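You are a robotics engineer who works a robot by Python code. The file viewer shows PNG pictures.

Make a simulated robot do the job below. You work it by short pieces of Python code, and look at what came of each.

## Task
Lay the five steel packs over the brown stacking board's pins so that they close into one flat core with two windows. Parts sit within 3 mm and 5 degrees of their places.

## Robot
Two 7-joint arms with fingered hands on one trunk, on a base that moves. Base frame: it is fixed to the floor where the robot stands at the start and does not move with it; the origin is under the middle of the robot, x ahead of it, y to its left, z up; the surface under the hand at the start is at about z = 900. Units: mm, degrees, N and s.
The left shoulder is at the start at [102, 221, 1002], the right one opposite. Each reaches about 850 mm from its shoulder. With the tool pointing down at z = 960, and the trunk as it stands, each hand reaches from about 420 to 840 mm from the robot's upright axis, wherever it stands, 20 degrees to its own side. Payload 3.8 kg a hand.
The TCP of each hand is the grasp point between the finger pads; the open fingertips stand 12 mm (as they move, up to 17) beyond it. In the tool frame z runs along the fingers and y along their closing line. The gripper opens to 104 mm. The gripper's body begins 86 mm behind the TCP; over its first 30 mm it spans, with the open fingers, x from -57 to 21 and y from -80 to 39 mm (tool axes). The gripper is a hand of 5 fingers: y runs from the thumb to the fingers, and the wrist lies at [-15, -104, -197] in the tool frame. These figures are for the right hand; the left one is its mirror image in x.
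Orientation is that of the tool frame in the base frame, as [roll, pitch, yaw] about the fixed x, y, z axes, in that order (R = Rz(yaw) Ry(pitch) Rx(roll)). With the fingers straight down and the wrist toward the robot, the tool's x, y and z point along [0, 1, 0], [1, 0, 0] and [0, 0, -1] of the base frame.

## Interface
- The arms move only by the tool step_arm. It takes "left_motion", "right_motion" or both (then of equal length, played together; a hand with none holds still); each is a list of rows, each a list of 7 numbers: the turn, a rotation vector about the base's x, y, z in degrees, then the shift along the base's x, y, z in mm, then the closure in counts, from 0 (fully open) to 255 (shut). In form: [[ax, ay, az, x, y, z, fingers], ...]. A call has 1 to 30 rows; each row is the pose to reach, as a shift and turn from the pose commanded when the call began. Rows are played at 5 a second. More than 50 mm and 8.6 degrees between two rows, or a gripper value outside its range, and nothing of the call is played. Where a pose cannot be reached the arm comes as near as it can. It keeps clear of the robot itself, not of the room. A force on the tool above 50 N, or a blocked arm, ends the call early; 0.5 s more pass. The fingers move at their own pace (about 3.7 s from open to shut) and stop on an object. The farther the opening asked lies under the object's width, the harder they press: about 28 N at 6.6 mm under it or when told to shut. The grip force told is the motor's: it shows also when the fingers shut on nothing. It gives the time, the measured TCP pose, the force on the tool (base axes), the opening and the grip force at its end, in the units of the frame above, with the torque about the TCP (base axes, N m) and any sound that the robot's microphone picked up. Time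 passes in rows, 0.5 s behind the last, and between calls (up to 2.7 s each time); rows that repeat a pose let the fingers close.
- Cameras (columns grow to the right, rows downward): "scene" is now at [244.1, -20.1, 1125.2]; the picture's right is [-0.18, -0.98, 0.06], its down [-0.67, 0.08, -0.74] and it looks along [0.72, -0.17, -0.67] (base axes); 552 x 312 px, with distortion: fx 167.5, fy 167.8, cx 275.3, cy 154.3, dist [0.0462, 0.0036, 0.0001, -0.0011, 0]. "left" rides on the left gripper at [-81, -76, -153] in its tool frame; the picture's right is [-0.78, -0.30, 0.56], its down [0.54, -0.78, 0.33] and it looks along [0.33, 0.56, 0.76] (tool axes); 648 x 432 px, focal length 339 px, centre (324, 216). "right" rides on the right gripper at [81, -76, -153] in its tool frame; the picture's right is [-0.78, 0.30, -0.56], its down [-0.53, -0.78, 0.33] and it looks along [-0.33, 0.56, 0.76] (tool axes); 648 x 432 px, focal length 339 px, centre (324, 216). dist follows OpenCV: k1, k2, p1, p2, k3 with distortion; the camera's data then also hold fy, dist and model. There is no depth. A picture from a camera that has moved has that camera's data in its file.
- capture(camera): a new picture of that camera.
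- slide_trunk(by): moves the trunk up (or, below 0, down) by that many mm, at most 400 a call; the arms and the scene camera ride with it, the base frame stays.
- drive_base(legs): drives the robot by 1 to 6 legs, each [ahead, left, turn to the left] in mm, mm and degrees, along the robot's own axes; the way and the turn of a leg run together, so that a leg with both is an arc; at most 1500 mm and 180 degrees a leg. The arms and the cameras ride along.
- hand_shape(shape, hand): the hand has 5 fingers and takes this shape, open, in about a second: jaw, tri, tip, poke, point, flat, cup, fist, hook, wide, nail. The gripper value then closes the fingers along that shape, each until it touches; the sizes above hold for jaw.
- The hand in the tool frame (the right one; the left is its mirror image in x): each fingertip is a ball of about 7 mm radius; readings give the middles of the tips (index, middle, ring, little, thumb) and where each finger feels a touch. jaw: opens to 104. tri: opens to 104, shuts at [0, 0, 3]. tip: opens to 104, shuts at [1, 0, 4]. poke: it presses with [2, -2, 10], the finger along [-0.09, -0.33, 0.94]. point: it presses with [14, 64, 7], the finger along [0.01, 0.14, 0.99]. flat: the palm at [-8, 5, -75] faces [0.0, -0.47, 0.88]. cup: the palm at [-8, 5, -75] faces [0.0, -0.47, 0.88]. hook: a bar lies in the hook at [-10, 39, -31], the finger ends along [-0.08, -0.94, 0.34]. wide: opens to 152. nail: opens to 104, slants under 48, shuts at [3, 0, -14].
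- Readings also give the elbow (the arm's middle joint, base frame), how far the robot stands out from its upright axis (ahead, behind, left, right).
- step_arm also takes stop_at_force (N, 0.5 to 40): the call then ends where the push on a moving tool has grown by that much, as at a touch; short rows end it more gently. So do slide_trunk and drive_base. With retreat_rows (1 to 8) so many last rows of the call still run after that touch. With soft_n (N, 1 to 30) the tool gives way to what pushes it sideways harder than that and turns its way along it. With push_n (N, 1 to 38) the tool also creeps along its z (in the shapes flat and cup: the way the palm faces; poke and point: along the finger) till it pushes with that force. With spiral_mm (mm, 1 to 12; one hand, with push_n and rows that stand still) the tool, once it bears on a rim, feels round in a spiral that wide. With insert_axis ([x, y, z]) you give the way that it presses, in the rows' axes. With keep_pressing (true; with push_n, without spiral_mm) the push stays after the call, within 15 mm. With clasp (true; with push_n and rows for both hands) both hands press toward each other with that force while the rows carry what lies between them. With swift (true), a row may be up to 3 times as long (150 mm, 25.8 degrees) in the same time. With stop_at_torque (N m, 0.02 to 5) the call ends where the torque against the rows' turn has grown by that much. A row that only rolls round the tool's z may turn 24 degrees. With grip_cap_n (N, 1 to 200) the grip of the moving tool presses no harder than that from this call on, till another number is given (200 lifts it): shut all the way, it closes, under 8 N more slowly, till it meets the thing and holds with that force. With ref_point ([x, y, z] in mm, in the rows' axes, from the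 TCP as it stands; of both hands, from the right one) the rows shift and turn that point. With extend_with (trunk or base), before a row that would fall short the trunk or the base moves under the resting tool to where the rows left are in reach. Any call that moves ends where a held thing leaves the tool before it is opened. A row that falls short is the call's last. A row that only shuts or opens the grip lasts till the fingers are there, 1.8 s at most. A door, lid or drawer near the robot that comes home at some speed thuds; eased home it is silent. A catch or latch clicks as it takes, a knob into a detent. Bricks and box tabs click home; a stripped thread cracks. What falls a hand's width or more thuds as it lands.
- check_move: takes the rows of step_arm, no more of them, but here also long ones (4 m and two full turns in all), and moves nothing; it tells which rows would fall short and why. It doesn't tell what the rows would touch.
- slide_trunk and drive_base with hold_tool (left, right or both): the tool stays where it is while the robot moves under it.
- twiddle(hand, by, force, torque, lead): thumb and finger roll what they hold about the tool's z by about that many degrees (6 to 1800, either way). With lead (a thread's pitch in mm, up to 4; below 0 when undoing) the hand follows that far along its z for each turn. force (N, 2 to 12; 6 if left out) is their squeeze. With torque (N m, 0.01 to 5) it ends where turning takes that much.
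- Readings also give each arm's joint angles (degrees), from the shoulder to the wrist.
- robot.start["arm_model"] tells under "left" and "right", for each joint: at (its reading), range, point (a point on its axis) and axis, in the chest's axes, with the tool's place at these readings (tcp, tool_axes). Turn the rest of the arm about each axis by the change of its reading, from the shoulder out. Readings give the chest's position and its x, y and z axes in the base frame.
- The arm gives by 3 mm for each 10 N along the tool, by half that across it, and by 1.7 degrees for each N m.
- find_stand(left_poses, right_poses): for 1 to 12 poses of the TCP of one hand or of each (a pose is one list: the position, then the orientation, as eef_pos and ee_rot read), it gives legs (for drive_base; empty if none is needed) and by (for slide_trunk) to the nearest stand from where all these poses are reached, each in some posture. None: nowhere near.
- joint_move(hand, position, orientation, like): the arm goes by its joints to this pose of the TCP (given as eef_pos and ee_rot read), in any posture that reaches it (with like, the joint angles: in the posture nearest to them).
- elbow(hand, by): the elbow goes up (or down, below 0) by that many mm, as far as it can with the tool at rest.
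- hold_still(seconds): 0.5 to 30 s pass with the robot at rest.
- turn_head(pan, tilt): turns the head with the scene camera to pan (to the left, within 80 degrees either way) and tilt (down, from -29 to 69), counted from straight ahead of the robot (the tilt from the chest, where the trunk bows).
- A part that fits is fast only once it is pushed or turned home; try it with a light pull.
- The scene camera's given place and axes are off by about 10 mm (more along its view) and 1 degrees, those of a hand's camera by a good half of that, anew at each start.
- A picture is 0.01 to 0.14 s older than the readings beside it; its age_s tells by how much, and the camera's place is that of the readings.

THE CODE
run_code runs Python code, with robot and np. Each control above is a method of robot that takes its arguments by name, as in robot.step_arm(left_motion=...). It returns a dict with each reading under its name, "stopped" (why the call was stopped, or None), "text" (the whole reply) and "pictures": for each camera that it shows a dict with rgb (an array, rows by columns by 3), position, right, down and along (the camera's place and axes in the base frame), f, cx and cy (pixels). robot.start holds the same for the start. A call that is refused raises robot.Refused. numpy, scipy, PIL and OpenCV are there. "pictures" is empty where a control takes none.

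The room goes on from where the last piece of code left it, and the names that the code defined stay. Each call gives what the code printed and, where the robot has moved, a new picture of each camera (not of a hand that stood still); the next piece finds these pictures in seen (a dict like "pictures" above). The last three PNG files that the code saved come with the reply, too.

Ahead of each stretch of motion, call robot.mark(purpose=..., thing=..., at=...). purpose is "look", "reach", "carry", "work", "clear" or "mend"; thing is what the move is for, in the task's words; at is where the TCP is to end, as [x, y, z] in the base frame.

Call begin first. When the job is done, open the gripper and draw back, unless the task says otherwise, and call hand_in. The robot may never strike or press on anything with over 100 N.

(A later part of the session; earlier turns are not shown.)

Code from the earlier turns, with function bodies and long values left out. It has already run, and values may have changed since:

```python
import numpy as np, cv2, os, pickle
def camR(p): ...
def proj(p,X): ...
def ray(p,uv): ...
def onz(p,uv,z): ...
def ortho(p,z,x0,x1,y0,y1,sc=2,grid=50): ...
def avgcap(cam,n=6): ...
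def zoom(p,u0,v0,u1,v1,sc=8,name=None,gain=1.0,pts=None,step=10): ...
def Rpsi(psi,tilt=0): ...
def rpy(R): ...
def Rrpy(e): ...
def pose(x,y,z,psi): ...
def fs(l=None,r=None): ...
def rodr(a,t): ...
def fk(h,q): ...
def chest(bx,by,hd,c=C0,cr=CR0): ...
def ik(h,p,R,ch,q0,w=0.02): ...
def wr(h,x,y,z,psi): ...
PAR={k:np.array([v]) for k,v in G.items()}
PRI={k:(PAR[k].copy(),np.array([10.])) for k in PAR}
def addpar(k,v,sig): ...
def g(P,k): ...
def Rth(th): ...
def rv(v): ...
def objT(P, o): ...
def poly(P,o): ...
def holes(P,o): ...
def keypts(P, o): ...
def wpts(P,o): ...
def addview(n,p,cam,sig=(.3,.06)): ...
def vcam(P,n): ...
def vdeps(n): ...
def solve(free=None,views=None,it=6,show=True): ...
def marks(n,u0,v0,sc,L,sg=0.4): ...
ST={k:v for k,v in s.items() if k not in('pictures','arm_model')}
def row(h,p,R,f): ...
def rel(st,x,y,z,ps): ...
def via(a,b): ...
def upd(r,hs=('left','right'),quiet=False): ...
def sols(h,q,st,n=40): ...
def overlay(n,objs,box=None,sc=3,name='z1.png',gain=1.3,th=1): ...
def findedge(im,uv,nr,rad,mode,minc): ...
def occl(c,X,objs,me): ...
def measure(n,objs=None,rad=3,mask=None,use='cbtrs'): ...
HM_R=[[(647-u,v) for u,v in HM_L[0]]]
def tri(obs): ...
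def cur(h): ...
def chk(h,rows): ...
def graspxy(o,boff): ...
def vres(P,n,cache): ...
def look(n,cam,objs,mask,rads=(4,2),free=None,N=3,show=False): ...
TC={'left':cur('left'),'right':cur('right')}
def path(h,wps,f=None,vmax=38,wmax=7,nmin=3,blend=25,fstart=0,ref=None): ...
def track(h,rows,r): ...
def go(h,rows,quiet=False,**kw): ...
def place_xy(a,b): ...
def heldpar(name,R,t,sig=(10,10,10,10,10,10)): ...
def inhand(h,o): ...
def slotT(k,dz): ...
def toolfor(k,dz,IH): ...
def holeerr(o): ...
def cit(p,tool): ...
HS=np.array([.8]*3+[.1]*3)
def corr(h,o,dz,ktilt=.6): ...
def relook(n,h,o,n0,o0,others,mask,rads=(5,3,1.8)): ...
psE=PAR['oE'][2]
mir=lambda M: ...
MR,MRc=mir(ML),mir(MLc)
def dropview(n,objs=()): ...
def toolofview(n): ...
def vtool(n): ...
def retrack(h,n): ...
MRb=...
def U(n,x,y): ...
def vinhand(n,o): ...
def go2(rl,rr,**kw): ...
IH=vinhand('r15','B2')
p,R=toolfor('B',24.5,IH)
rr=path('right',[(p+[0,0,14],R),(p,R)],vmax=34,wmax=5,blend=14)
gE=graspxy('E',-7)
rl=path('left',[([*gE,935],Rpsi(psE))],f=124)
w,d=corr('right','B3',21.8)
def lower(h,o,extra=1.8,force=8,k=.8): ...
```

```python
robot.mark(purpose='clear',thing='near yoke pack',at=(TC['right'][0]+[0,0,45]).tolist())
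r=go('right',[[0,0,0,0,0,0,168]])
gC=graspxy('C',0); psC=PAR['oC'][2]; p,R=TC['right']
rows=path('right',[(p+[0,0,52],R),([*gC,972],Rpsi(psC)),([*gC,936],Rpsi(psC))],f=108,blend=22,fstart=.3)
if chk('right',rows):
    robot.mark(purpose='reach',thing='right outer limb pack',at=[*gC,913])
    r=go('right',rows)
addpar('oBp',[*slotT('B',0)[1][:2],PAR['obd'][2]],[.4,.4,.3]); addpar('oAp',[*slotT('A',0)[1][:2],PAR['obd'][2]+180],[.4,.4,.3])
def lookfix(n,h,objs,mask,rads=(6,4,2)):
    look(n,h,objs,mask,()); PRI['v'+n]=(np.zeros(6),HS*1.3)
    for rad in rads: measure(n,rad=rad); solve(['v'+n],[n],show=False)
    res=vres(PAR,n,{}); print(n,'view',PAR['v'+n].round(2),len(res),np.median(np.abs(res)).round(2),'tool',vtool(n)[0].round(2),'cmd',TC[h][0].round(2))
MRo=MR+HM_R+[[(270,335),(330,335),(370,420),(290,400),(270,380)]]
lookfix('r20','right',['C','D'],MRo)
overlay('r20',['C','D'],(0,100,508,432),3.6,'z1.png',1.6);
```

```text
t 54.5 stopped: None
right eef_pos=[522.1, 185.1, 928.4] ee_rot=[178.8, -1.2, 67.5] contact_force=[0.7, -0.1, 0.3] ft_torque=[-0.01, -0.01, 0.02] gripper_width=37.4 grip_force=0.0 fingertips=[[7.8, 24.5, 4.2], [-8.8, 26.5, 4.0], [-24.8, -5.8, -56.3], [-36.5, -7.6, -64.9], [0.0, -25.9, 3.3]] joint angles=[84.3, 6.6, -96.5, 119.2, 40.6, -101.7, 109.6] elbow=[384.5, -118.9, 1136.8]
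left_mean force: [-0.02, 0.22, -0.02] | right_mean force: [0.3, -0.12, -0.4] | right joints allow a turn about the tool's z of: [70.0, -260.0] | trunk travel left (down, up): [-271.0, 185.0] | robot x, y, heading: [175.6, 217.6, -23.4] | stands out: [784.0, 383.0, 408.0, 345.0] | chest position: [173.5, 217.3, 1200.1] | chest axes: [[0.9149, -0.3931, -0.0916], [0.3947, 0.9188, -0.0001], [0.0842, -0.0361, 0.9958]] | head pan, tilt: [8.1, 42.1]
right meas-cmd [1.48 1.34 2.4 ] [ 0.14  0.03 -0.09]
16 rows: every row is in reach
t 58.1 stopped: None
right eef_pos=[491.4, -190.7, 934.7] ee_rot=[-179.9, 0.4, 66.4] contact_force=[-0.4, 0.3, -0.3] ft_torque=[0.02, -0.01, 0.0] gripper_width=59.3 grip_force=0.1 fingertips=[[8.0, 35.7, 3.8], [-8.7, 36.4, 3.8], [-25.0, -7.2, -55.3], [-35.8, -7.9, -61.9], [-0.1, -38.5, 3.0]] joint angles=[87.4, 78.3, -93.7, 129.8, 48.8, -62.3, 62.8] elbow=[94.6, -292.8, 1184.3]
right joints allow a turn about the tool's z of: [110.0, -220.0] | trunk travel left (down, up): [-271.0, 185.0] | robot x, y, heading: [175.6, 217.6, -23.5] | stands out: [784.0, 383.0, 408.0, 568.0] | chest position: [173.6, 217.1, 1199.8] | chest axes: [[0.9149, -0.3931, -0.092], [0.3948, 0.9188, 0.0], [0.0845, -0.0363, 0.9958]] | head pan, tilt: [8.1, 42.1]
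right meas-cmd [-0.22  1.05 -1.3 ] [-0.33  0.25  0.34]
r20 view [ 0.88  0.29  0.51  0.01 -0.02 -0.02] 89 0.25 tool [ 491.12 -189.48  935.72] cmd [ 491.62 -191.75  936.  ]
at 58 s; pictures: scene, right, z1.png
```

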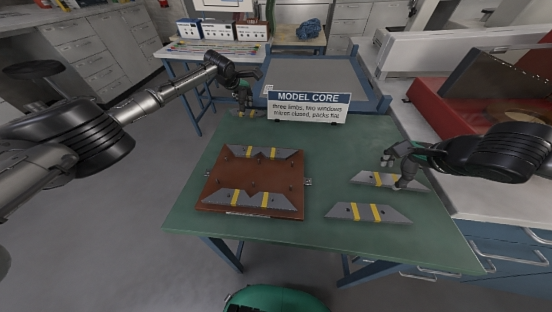

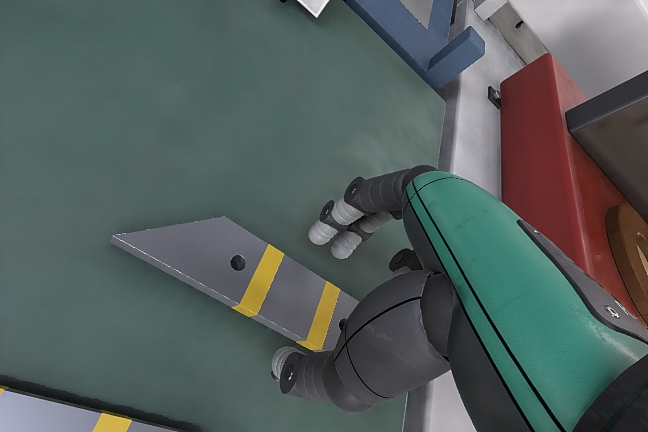

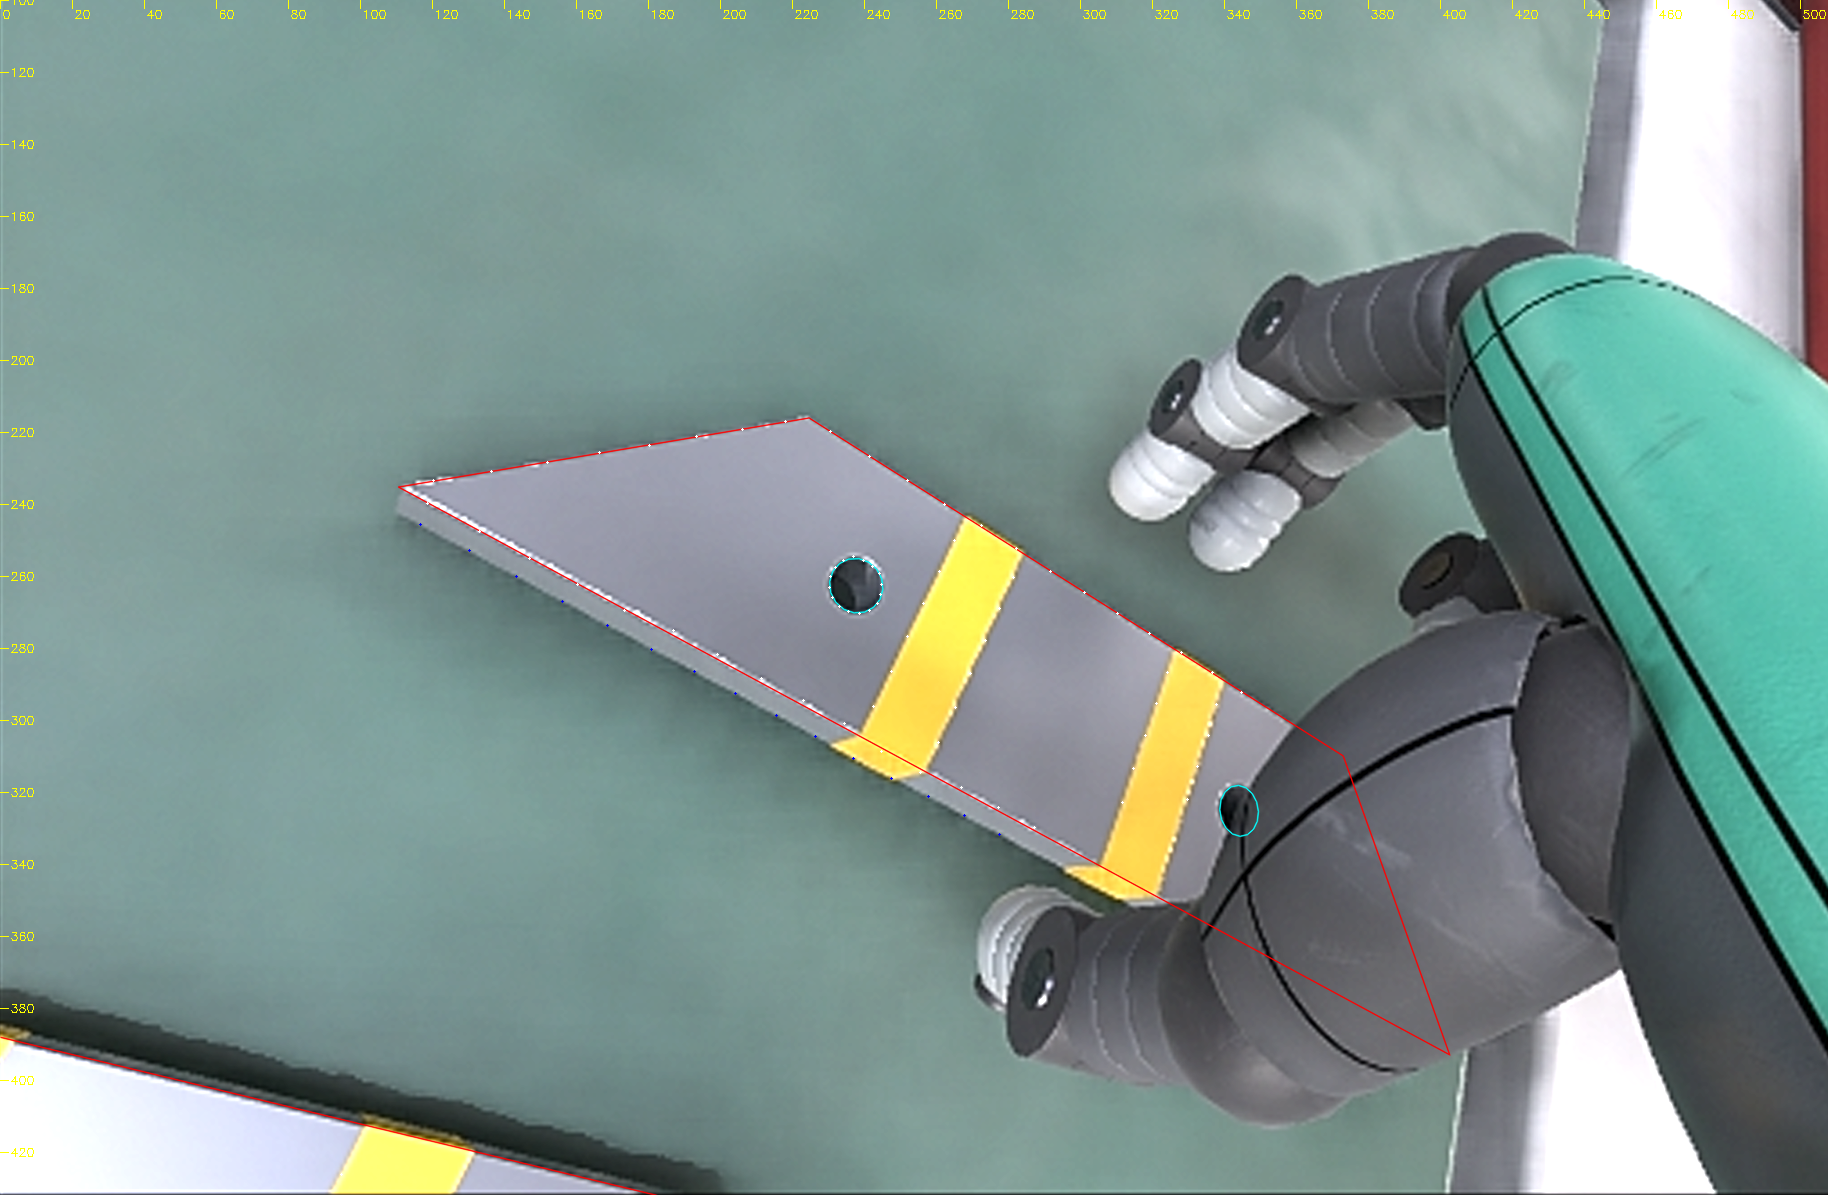

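```python
def halftrack(h,n,k=.45):
    p,R=vtool(n); TC[h]=(TC[h][0]+k*(p-TC[h][0]),TC[h][1])
halftrack('right','r20'); Rg=Rpsi(psC)
r=go('right',path('right',[(np.array([*gC,912.7])+Rg@[.3,0,0],Rg)],vmax=6.5,nmin=5),stop_at_force=4)
assert not r['stopped']
r=go('right',[[0,0,0,0,0,0,255]])
MRl=[[(647,320),(527,210),(440,160),(402,165),(340,180),(310,212),(302,245),(308,268),(325,272),(345,276),(360,258),(385,262),(372,283),(345,308),(334,332),(315,326),(288,322),(277,335),(280,362),(295,378),(335,408),(360,410),(410,390),(447,370),(480,432),(647,432)]]
addpar('oC1',PAR['oC'],[10]*3); look('r21','right',['C1','D'],MRl,(5,3,2),['oC1','vr21']); print(PAR['oC1'],vinhand('r21','C1')[1])
assert 30<ST['right_gripper_width']<42 and ST['right_grip_force']>20
robot.mark(purpose='carry',thing='right outer limb pack',at=[*place_xy(100,0),927])
p,R=TC['right']; r=go('right',path('right',[(p+[0,0,54],R)],vmax=14))
relook('r22','right','C2','r21','C1',['D'],MRl,(8,6,4,2))
overlay('r22',['C2','D'],(0,100,508,432),3.6,'z1.png',1.6);
```

```text
t 60.0 stopped: None
right eef_pos=[491.0, -191.6, 912.5] ee_rot=[-179.9, 0.4, 66.4] contact_force=[-0.4, -0.1, 1.8] ft_torque=[-0.05, 0.0, -0.01] gripper_width=59.3 grip_force=0.0 fingertips=[[8.0, 35.7, 3.8], [-8.7, 36.4, 3.8], [-25.0, -7.2, -55.3], [-35.8, -7.9, -61.9], [-0.1, -38.5, 3.0]] joint angles=[84.6, 77.5, -95.0, 128.5, 44.8, -59.9, 64.7] elbow=[95.1, -292.0, 1176.9]
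right_touch: [-, [-11.5, 35.9, 11.8], -, -, -] | right joints allow a turn about the tool's z of: [110.0, -220.0] | trunk travel left (down, up): [-271.0, 185.0] | robot x, y, heading: [175.6, 217.6, -23.4] | stands out: [784.0, 383.0, 408.0, 567.0] | chest position: [173.5, 217.2, 1199.8] | chest axes: [[0.9149, -0.3931, -0.0918], [0.3947, 0.9188, 0.0], [0.0844, -0.0362, 0.9958]] | head pan, tilt: [8.1, 42.1]
right meas-cmd [-0.74 -0.13 -0.2 ] [-0.33  0.25  0.34]
t 61.9 stopped: None
right eef_pos=[491.3, -191.5, 912.3] ee_rot=[-180.0, 0.4, 66.4] contact_force=[1.0, -0.7, 1.1] ft_torque=[0.02, -0.02, -0.03] gripper_width=30.8 grip_force=27.5 fingertips=[[9.2, 23.7, 4.3], [-8.4, 24.2, 3.6], [-25.5, -7.0, -61.2], [-36.1, -6.7, -66.7], [-0.5, -25.7, 3.6]] joint angles=[84.5, 77.5, -95.0, 128.5, 44.7, -59.9, 64.8] elbow=[95.1, -292.0, 1176.9]
left_mean force: [-0.07, -0.02, 0.19] | right_mean force: [0.96, -0.34, 0.8] | right_touch: [[9.1, 19.9, 3.5], [-9.1, 20.5, 3.9], -, -, [1.1, -20.2, 2.7]] | right joints allow a turn about the tool's z of: [110.0, -220.0] | trunk travel left (down, up): [-271.0, 185.0] | robot x, y, heading: [175.6, 217.6, -23.4] | stands out: [784.0, 383.0, 408.0, 567.0] | chest position: [173.6, 217.1, 1199.8] | chest axes: [[0.9149, -0.393, -0.0919], [0.3947, 0.9188, 0.0], [0.0845, -0.0363, 0.9958]] | head pan, tilt: [8.1, 42.1]
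right meas-cmd [-0.44 -0.03 -0.4 ] [-0.37  0.16  0.34]
[ 491.83388047 -191.37004239  -24.00258098] [-1.2172958  -0.53478301  0.22110611]
t 63.9 stopped: None
right eef_pos=[491.1, -191.0, 966.5] ee_rot=[-179.9, 0.4, 66.4] contact_force=[0.1, 0.2, -5.7] ft_torque=[-0.05, 0.03, -0.01] gripper_width=30.1 grip_force=27.9 fingertips=[[9.2, 23.7, 4.3], [-8.4, 24.0, 3.7], [-25.0, -4.3, -66.7], [-36.2, -5.7, -71.1], [1.3, -24.7, 2.6]] joint angles=[92.4, 79.0, -93.1, 130.7, 54.0, -65.2, 60.4] elbow=[86.1, -294.3, 1191.9]
right_touch: [[8.8, 20.1, 4.1], [-8.1, 20.1, 4.2], -, -, [0.4, -20.3, 3.2]] | right joints allow a turn about the tool's z of: [120.0, -220.0] | trunk travel left (down, up): [-271.0, 185.0] | robot x, y, heading: [175.6, 217.6, -23.4] | stands out: [784.0, 383.0, 408.0, 569.0] | chest position: [173.6, 217.8, 1198.5] | chest axes: [[0.9149, -0.393, -0.0919], [0.3947, 0.9188, 0.0003], [0.0843, -0.0366, 0.9958]] | head pan, tilt: [8.1, 42.1]
right meas-cmd [-0.64  0.47 -0.2 ] [-0.33  0.25  0.34]
r22 [ 490.44 -190.98  965.35   -0.5    -0.73  -23.58] view [-0.08 -0.24  0.1  -0.    0.    0.01] 83 0.34
hole bottoms minus pin feet (base axes): [[-19.81, -230.1, 39.32], [-126.12, -273.81, 39.56]] tilt [-0.5  -0.73]
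at 64 s; pictures: scene, right, z1.png
```

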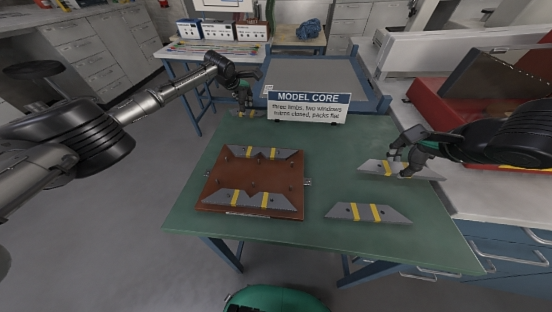

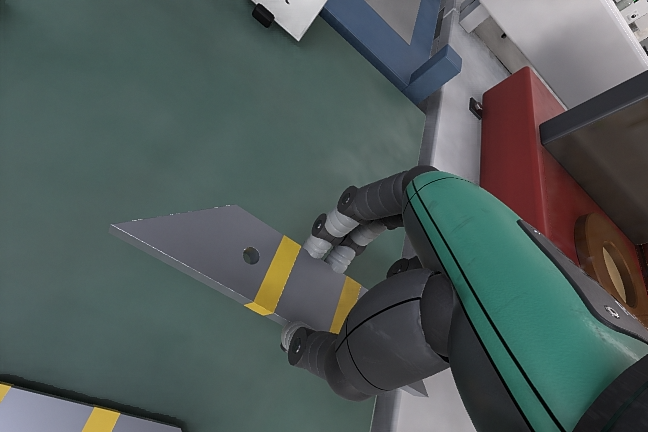

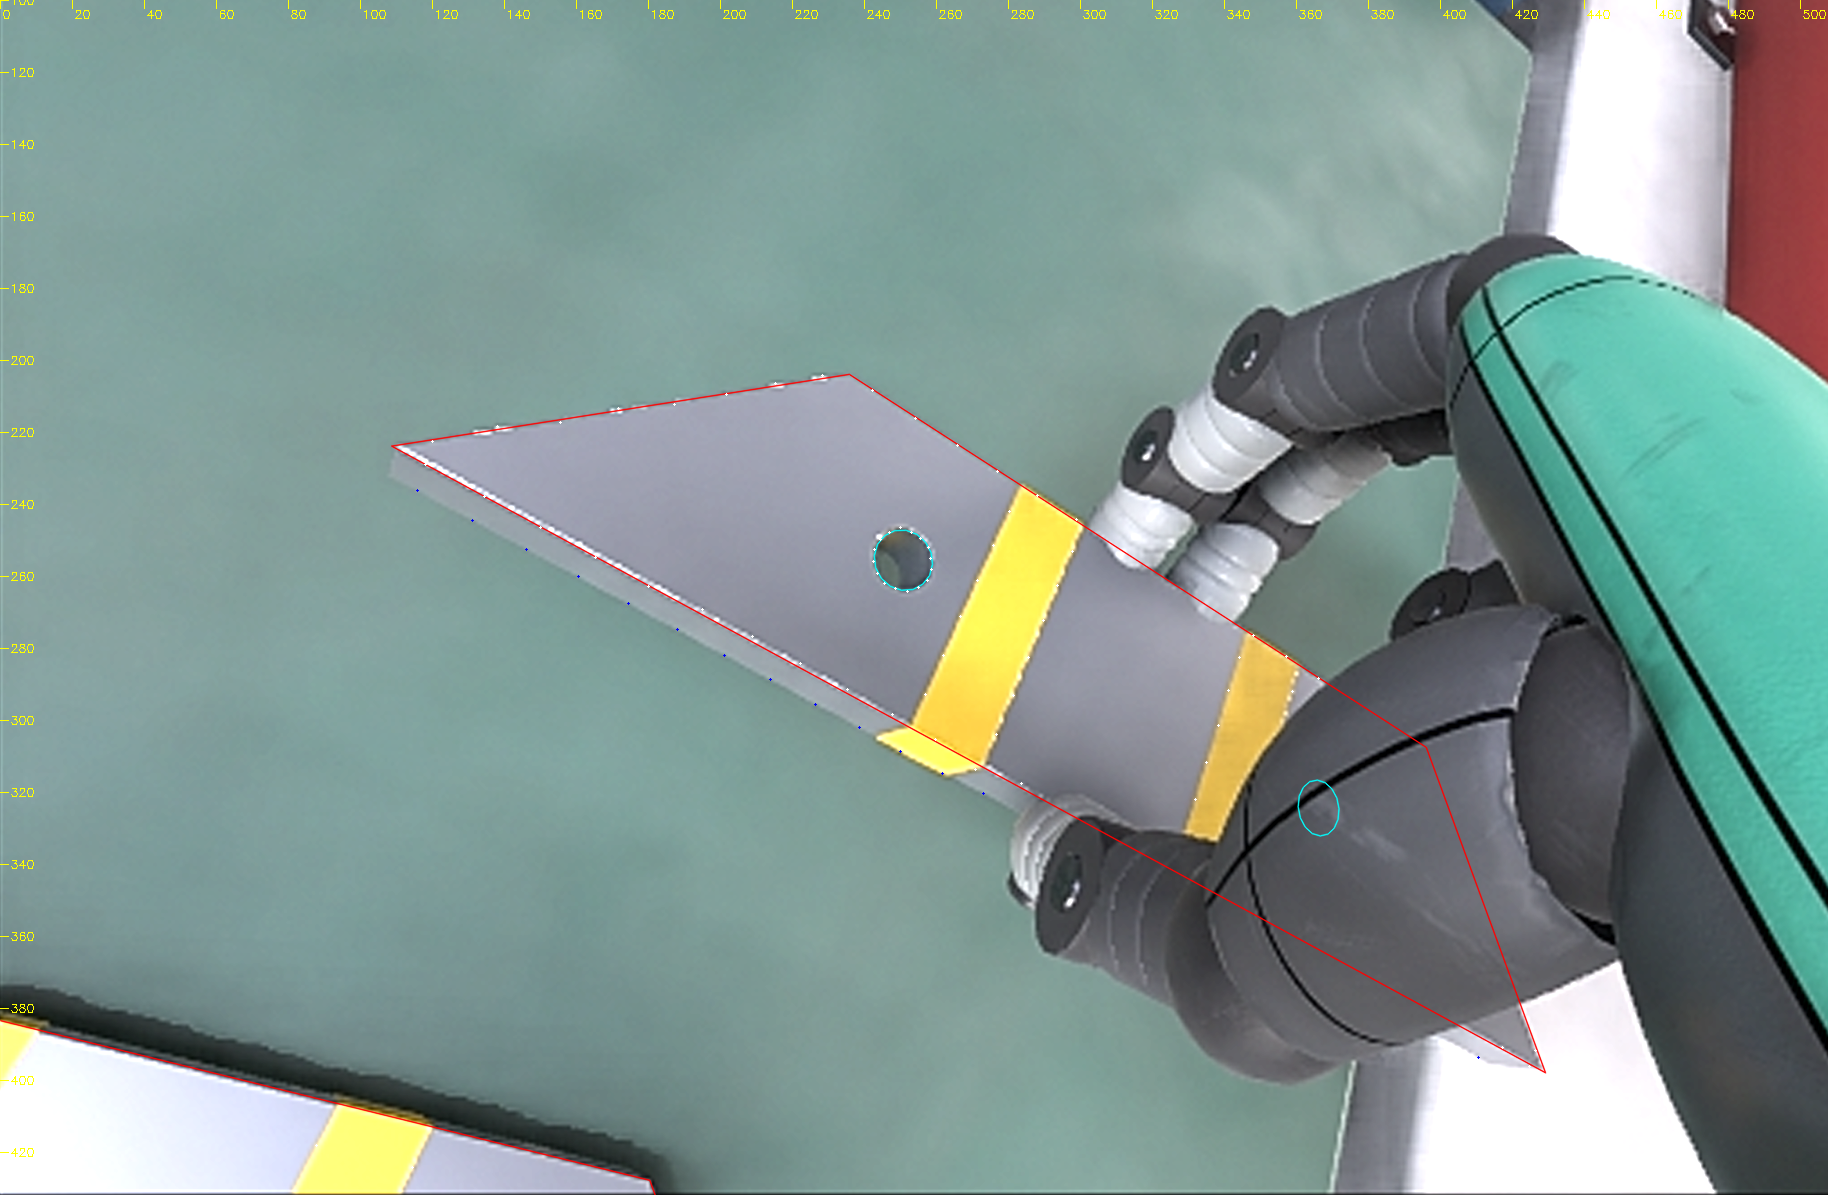

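```python
IH=vinhand('r22','C2'); p,R=toolfor('C',24.5,IH); print(p,rpy(R))
rows=path('right',[(p+[0,0,15],R),(p,R)],vmax=30,wmax=7.5,blend=14)
assert chk('right',rows)
r=go('right',rows)
relook('r23','right','C3','r22','C2',['bd','Ap','Bp'],MRl,(7,5,3,2))
overlay('r23',['C3','bd','Ap','Bp'],(0,40,508,432),3.6,'z1.png',1.6);
```

```text
[563.10389532  61.95544889 951.12965168] [-179.02371561    0.13174859  158.10616948]
17 rows: every row is in reach
t 67.8 stopped: None
right eef_pos=[563.9, 62.4, 948.9] ee_rot=[-179.3, -0.2, 158.3] contact_force=[0.3, -0.6, -5.8] ft_torque=[-0.02, -0.02, 0.0] gripper_width=29.7 grip_force=27.5 fingertips=[[9.2, 23.7, 4.3], [-8.4, 22.6, 3.8], [-25.0, -4.3, -66.7], [-36.2, -5.7, -71.1], [1.4, -24.9, 3.2]] joint angles=[89.1, 39.0, -90.8, 106.2, 101.4, -54.5, -30.1] elbow=[281.7, -244.8, 1168.4]
right_touch: [[8.6, 20.2, 4.6], [-8.6, 18.4, 3.7], -, -, [1.6, -20.7, 2.5]] | right joints allow a turn about the tool's z of: [180.0, -150.0] | trunk travel left (down, up): [-271.0, 185.0] | robot x, y, heading: [175.6, 217.6, -23.4] | stands out: [784.0, 383.0, 408.0, 444.0] | chest position: [173.8, 218.3, 1198.5] | chest axes: [[0.9149, -0.393, -0.0918], [0.3947, 0.9188, -0.0001], [0.0844, -0.0362, 0.9958]] | head pan, tilt: [8.1, 42.1]
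right meas-cmd [ 0.8   0.44 -2.23] [0.38 0.21 0.19]
r23 [560.02  61.34 948.05   0.6   -0.15  66.87] view [-0.92 -0.24 -0.64  0.13 -0.25  0.08] 392 0.29
hole bottoms minus pin feet (base axes): [[-3.13, 1.5, 22.21], [-3.88, -0.33, 22.07]] tilt [ 0.6  -0.15]
at 68 s; pictures: scene, right, z1.png
```

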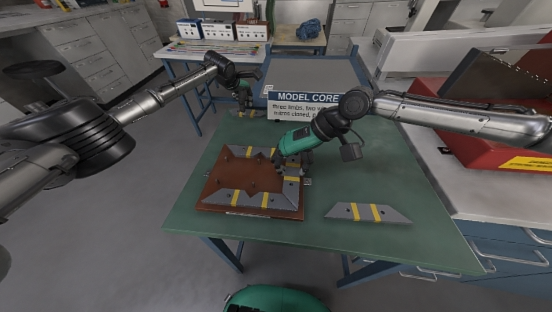

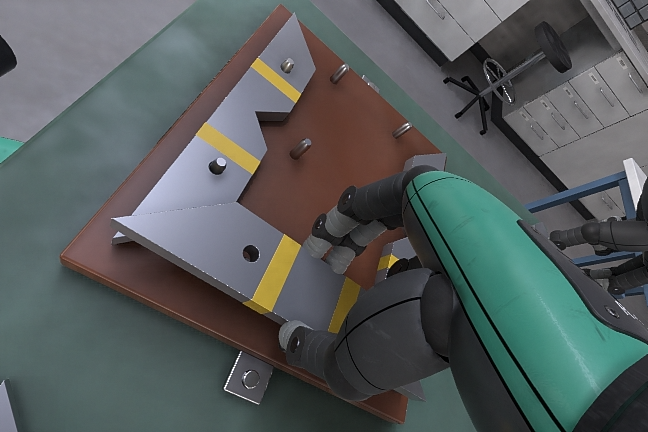

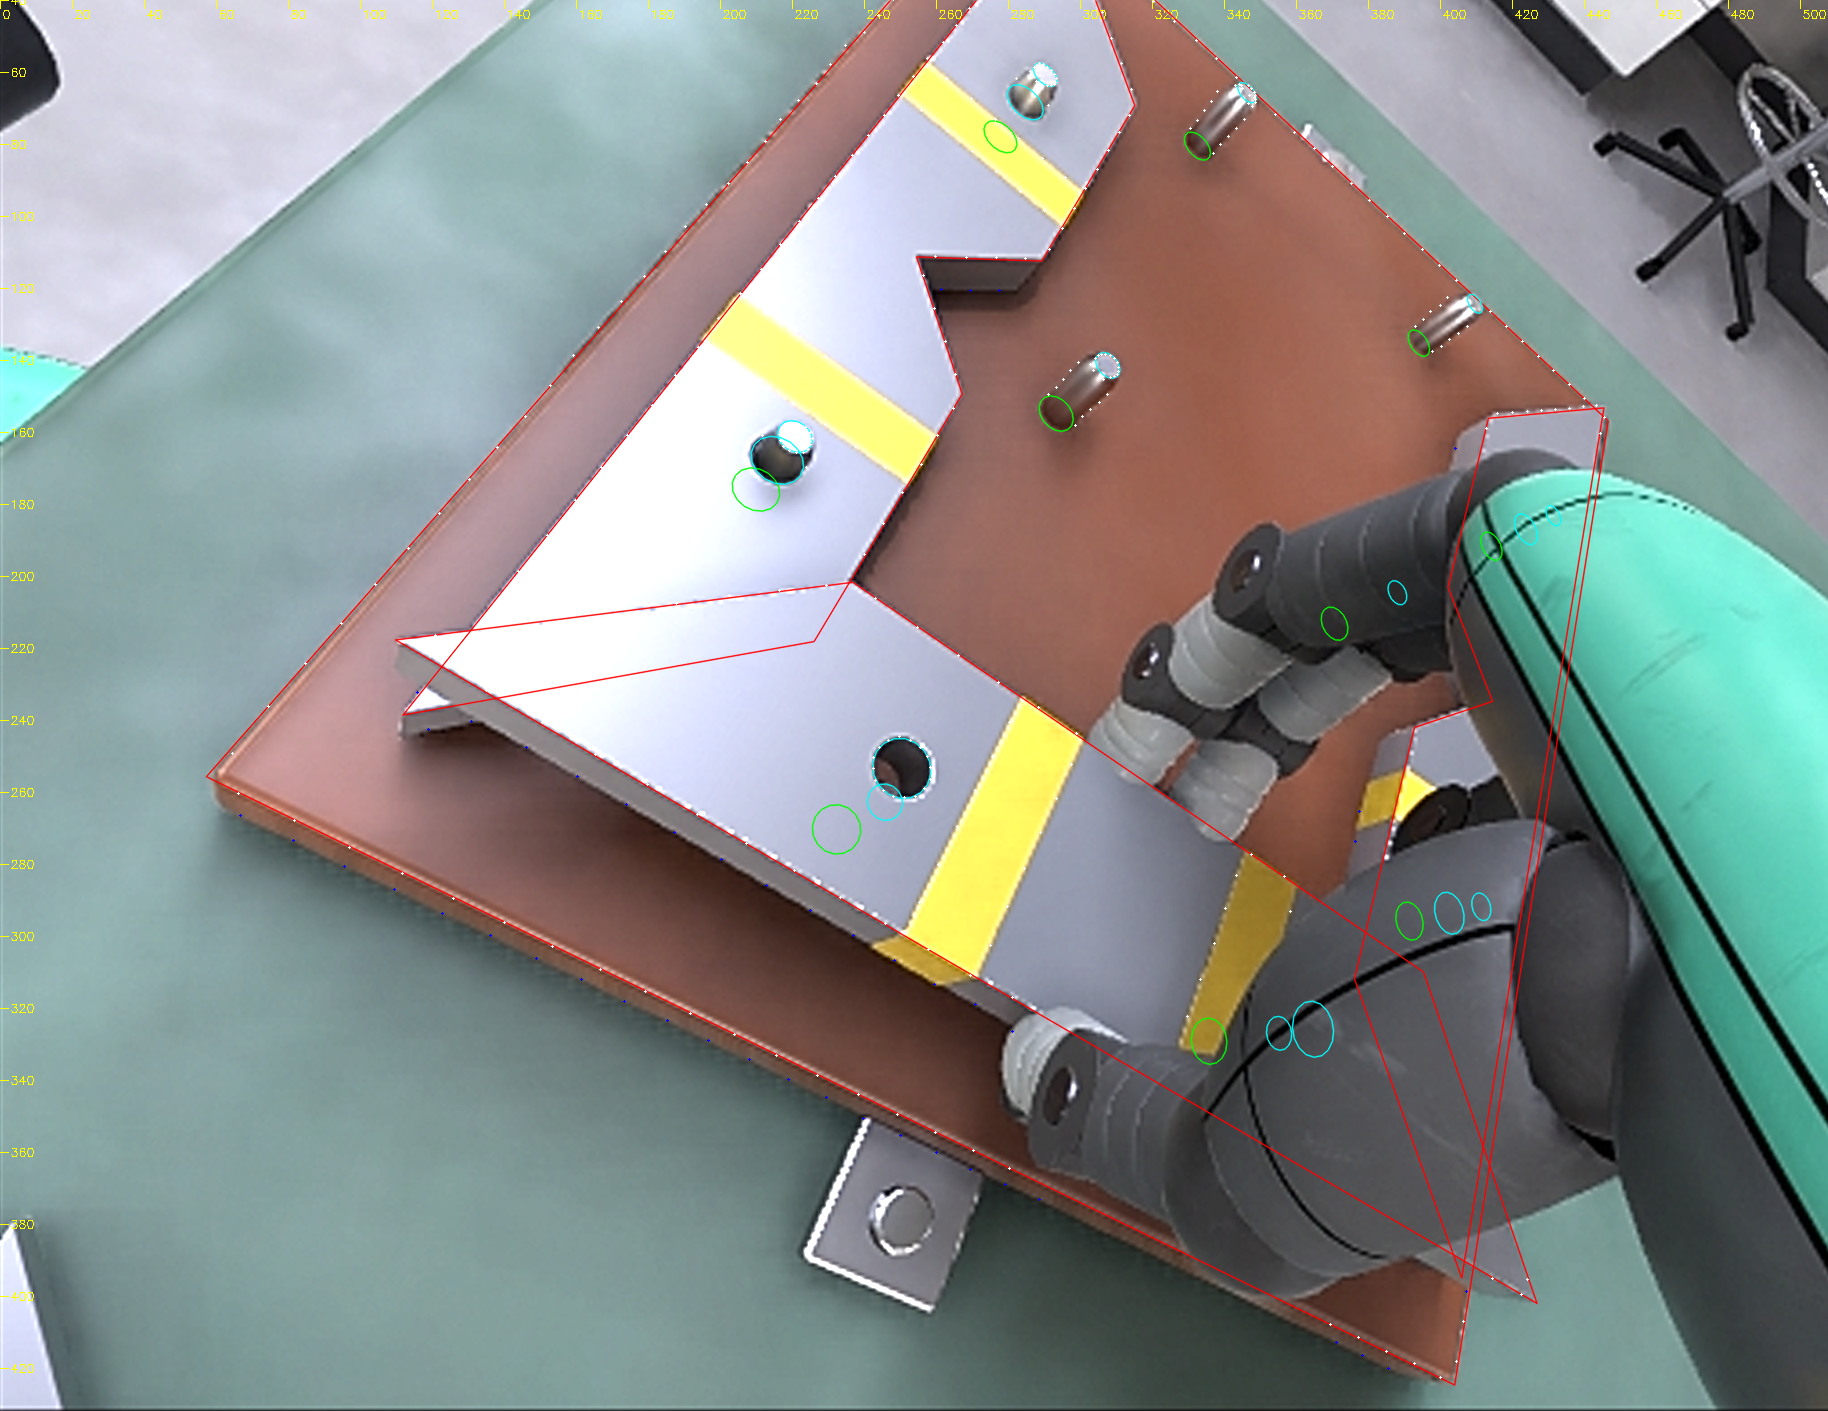

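```python
measure('r23',rad=1.5); solve(show=False); holeerr('C3'); print(PAR['obd'],PAR['oAp'],slotT('A',0)[1],PAR['oBp'],slotT('B',0)[1],PAR['vr23'],PAR['mright'],PAR['zt'])
w,d=corr('right','C3',22); print(w,d)
r=go('right',[[*(w*k),*(d*k),255] for k in(.45,.85,1)])
e=relook('r24','right','C4','r23','C3',['bd','Ap','Bp'],MRl,(5,3,1.6))
overlay('r24',['C4','bd','Ap','Bp'],(0,40,508,432),3.6,'z1.png',1.4);
```

```text
hole bottoms minus pin feet (base axes): [[-3.06, 1.56, 22.47], [-3.85, -0.34, 22.27]] tilt [ 0.62 -0.11]
[600.18315055 153.68628368 -21.73051197] [675.28649198 124.1852901  158.27114363] [674.4979935  124.06696369 926.25984074] [526.11923244 183.63566426 -21.8333478 ] [525.86830759 183.30560366 926.25984074] [-1.39817079  0.03385219 -0.36459486  0.11046388 -0.16751397  0.05434798] [ 5.81841095 -4.71061697  0.99412748  0.1853636   0.24433267 -0.50180914] [900.15166984]
[-0.37512039  0.05911166  1.47726258] [ 3.43940539 -0.4208893  -0.38059521]
t 68.7 stopped: None
right eef_pos=[566.2, 60.5, 950.0] ee_rot=[-178.4, 0.3, 159.8] contact_force=[1.1, 0.4, -5.9] ft_torque=[0.0, 0.0, 0.01] gripper_width=29.7 grip_force=28.6 fingertips=[[9.2, 23.7, 4.3], [-8.4, 22.6, 3.8], [-25.0, -4.3, -66.7], [-36.2, -5.7, -71.1], [1.4, -24.9, 3.2]] joint angles=[89.3, 37.9, -90.6, 104.8, 101.8, -55.7, -31.8] elbow=[288.1, -242.0, 1169.9]
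right_touch: [[9.0, 20.4, 4.1], [-8.0, 19.2, 4.1], -, -, [2.2, -20.9, 3.9]] | right joints allow a turn about the tool's z of: [180.0, -150.0] | trunk travel left (down, up): [-271.0, 185.0] | robot x, y, heading: [175.6, 217.6, -23.4] | stands out: [784.0, 383.0, 408.0, 440.0] | chest position: [173.7, 218.2, 1198.5] | chest axes: [[0.9149, -0.393, -0.0918], [0.3947, 0.9188, 0.0], [0.0843, -0.0363, 0.9958]] | head pan, tilt: [8.1, 42.1]
right meas-cmd [-0.34 -1.03 -0.75] [-0.27  0.01  0.21]
r24 [563.67  60.36 948.69   0.09  -0.33  68.12] view [-2.92  0.1   0.    0.08 -0.16 -0.02] 390 0.26
hole bottoms minus pin feet (base axes): [[0.62, -0.32, 22.24], [0.54, -0.51, 22.62]] tilt [ 0.09 -0.33]
at 69 s; pictures: scene, right, z1.png
```

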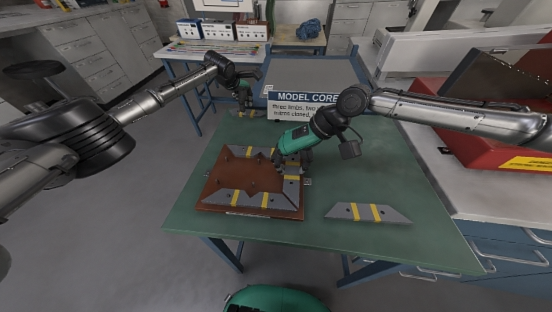

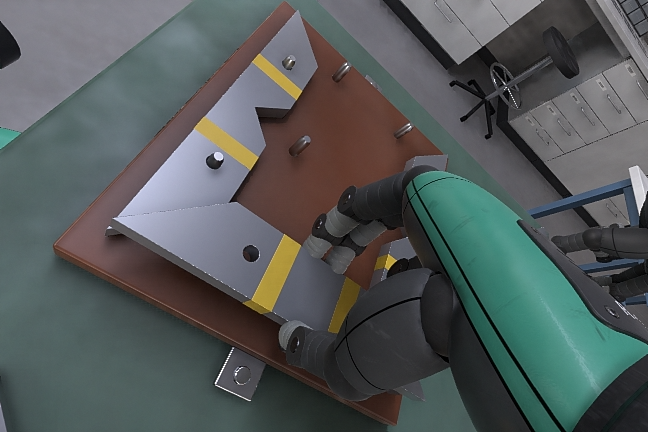

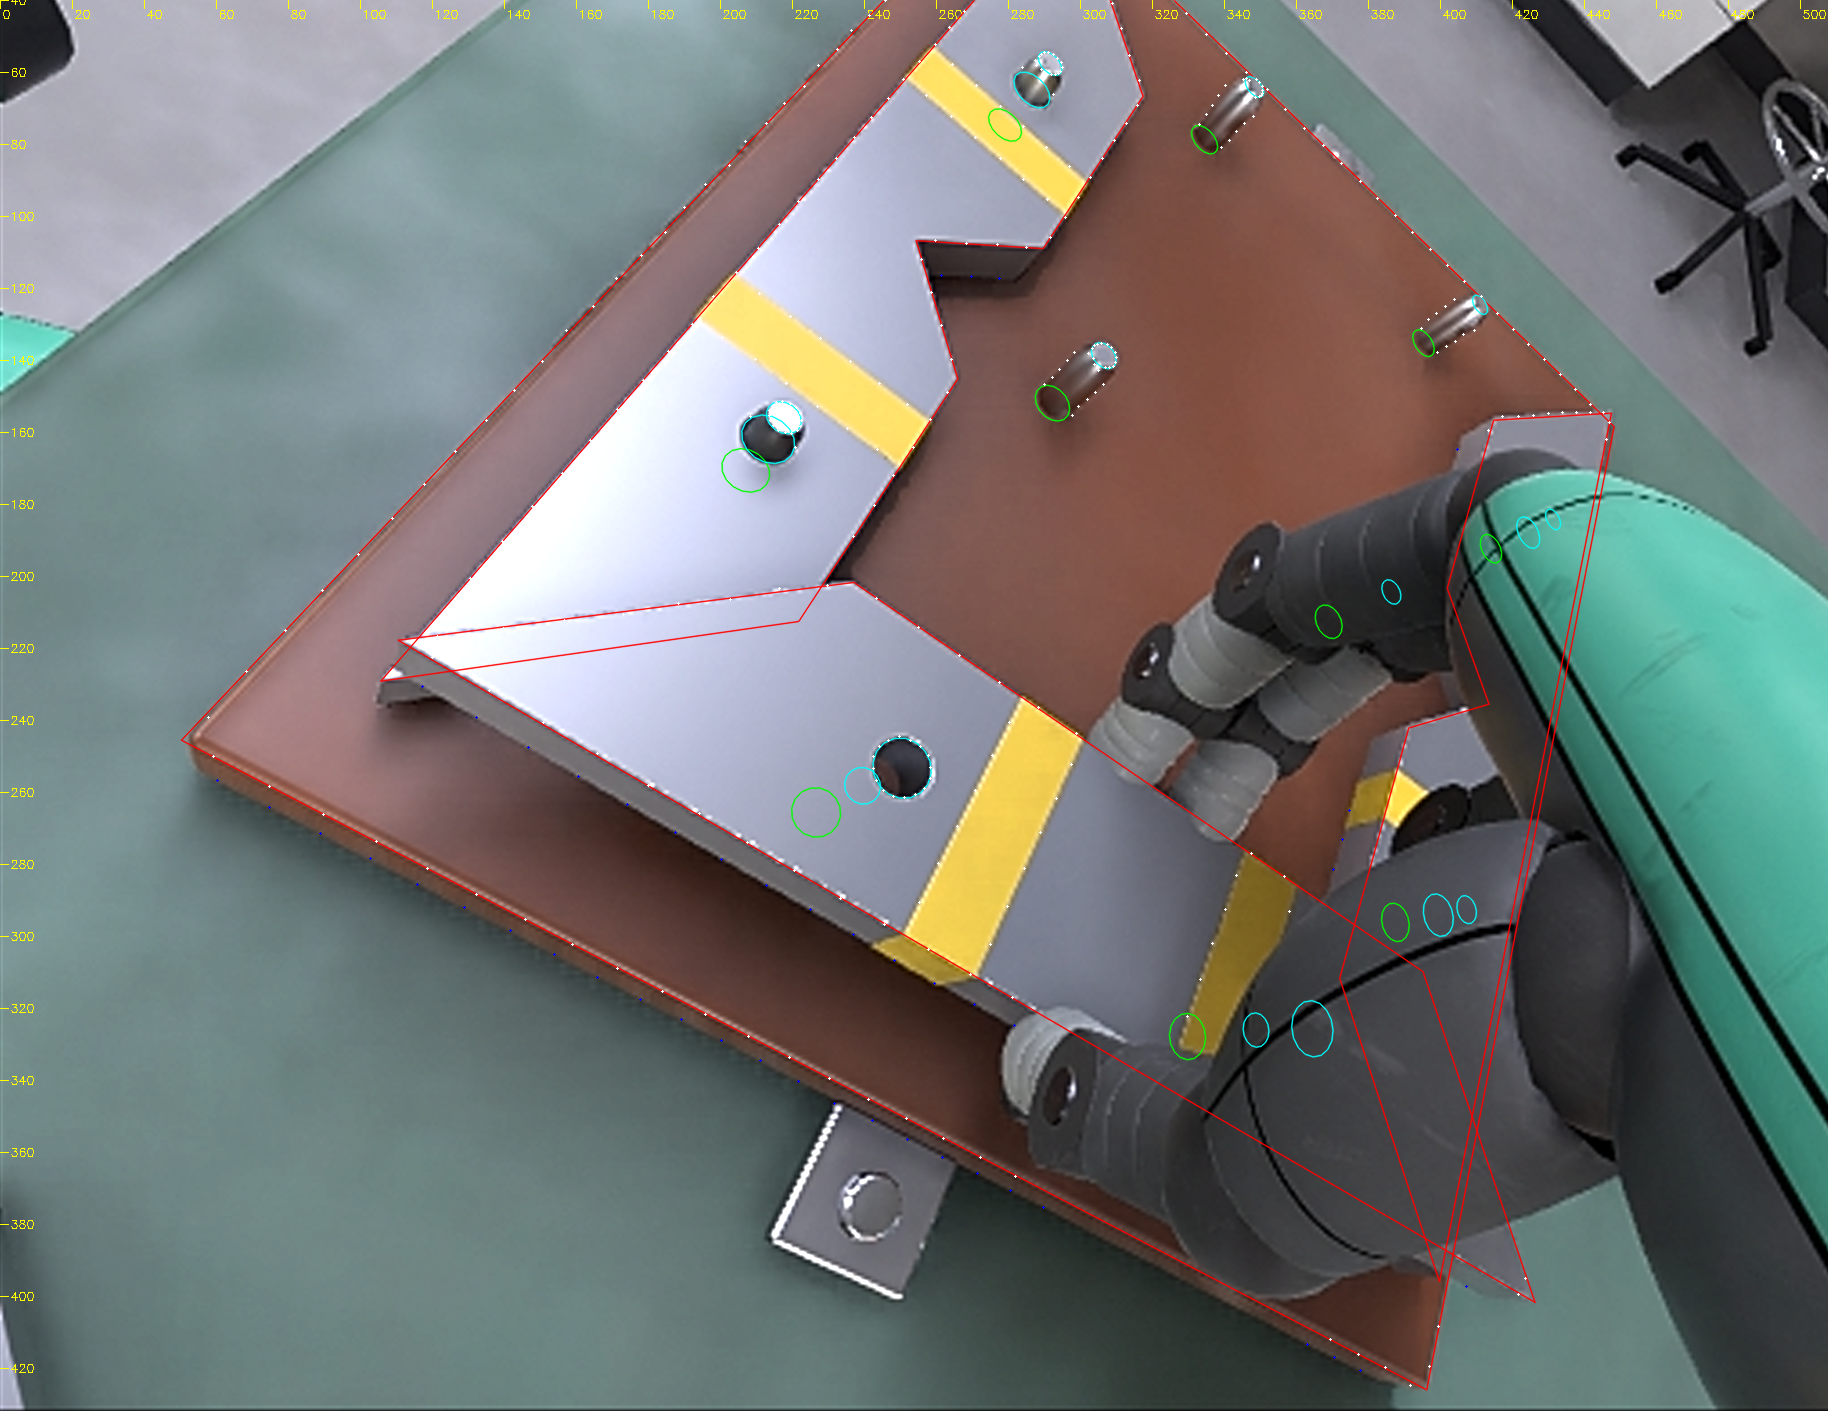

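```python
def lower(h,o,extra=1.5,force=7,k=.85,bias=(0,0)):
    w,d=corr(h,o,21,.4); D=-(d[2]-21)+extra; d[:2]*=k
    bz=objT(PAR,'bd')[0]@[*bias,0]
    rows=[[*w,d[0],d[1],min(d[2],0),255]]; z=min(d[2],0)
    st=np.array([2,2.5,3,3,3.5,3.5,2.5,1.3]); st*=(D+z)/st.sum()
    for i,a in enumerate(np.cumsum(st)): f=min(1,(i+1)/3); rows.append([*w,d[0]+f*bz[0],d[1]+f*bz[1],z-a,255])
    return go(h,np.round(rows,3).tolist(),stop_at_force=force)
r=lower('right','C4',bias=(.4,0))
relook('r25','right','C5p','r24','C4',['bd','Ap','Bp'],MRl)
overlay('r25',['bd'],(0,40,508,432),3.6,'z1.png',1.3);
```

```text
t 70.7 stopped: None
right eef_pos=[565.5, 62.2, 926.5] ee_rot=[-178.5, 0.3, 159.5] contact_force=[0.1, 0.7, -2.2] ft_torque=[0.1, -0.01, -0.05] gripper_width=29.4 grip_force=28.7 fingertips=[[7.4, 23.8, 4.1], [-7.9, 24.2, 4.5], [-25.0, -4.3, -66.7], [-36.2, -5.7, -71.1], [1.5, -25.8, 3.4]] joint angles=[86.9, 37.7, -91.5, 104.2, 100.0, -53.8, -32.6] elbow=[288.6, -242.3, 1159.9]
right_touch: [[8.7, 20.5, 4.3], [-8.1, 18.3, 4.0], -, -, [1.2, -19.7, 3.1]] | right joints allow a turn about the tool's z of: [180.0, -150.0] | trunk travel left (down, up): [-271.0, 185.0] | robot x, y, heading: [175.6, 217.6, -23.5] | stands out: [784.0, 383.0, 408.0, 439.0] | chest position: [173.6, 218.2, 1198.6] | chest axes: [[0.9149, -0.3931, -0.0917], [0.3948, 0.9188, 0.0], [0.0842, -0.0362, 0.9958]] | head pan, tilt: [8.1, 42.1]
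right meas-cmd [-0.43  0.67 -0.31] [-0.14 -0.16 -0.23]
r25 [563.4   60.66 926.5   -0.31   0.04  68.21] view [-2.49 -1.13  0.4   0.08 -0.13 -0.02] 379 0.27
hole bottoms minus pin feet (base axes): [[0.24, -0.16, 0.18], [0.21, -0.23, 0.29]] tilt [-0.31  0.04]
at 71 s; pictures: scene, right, z1.png
```

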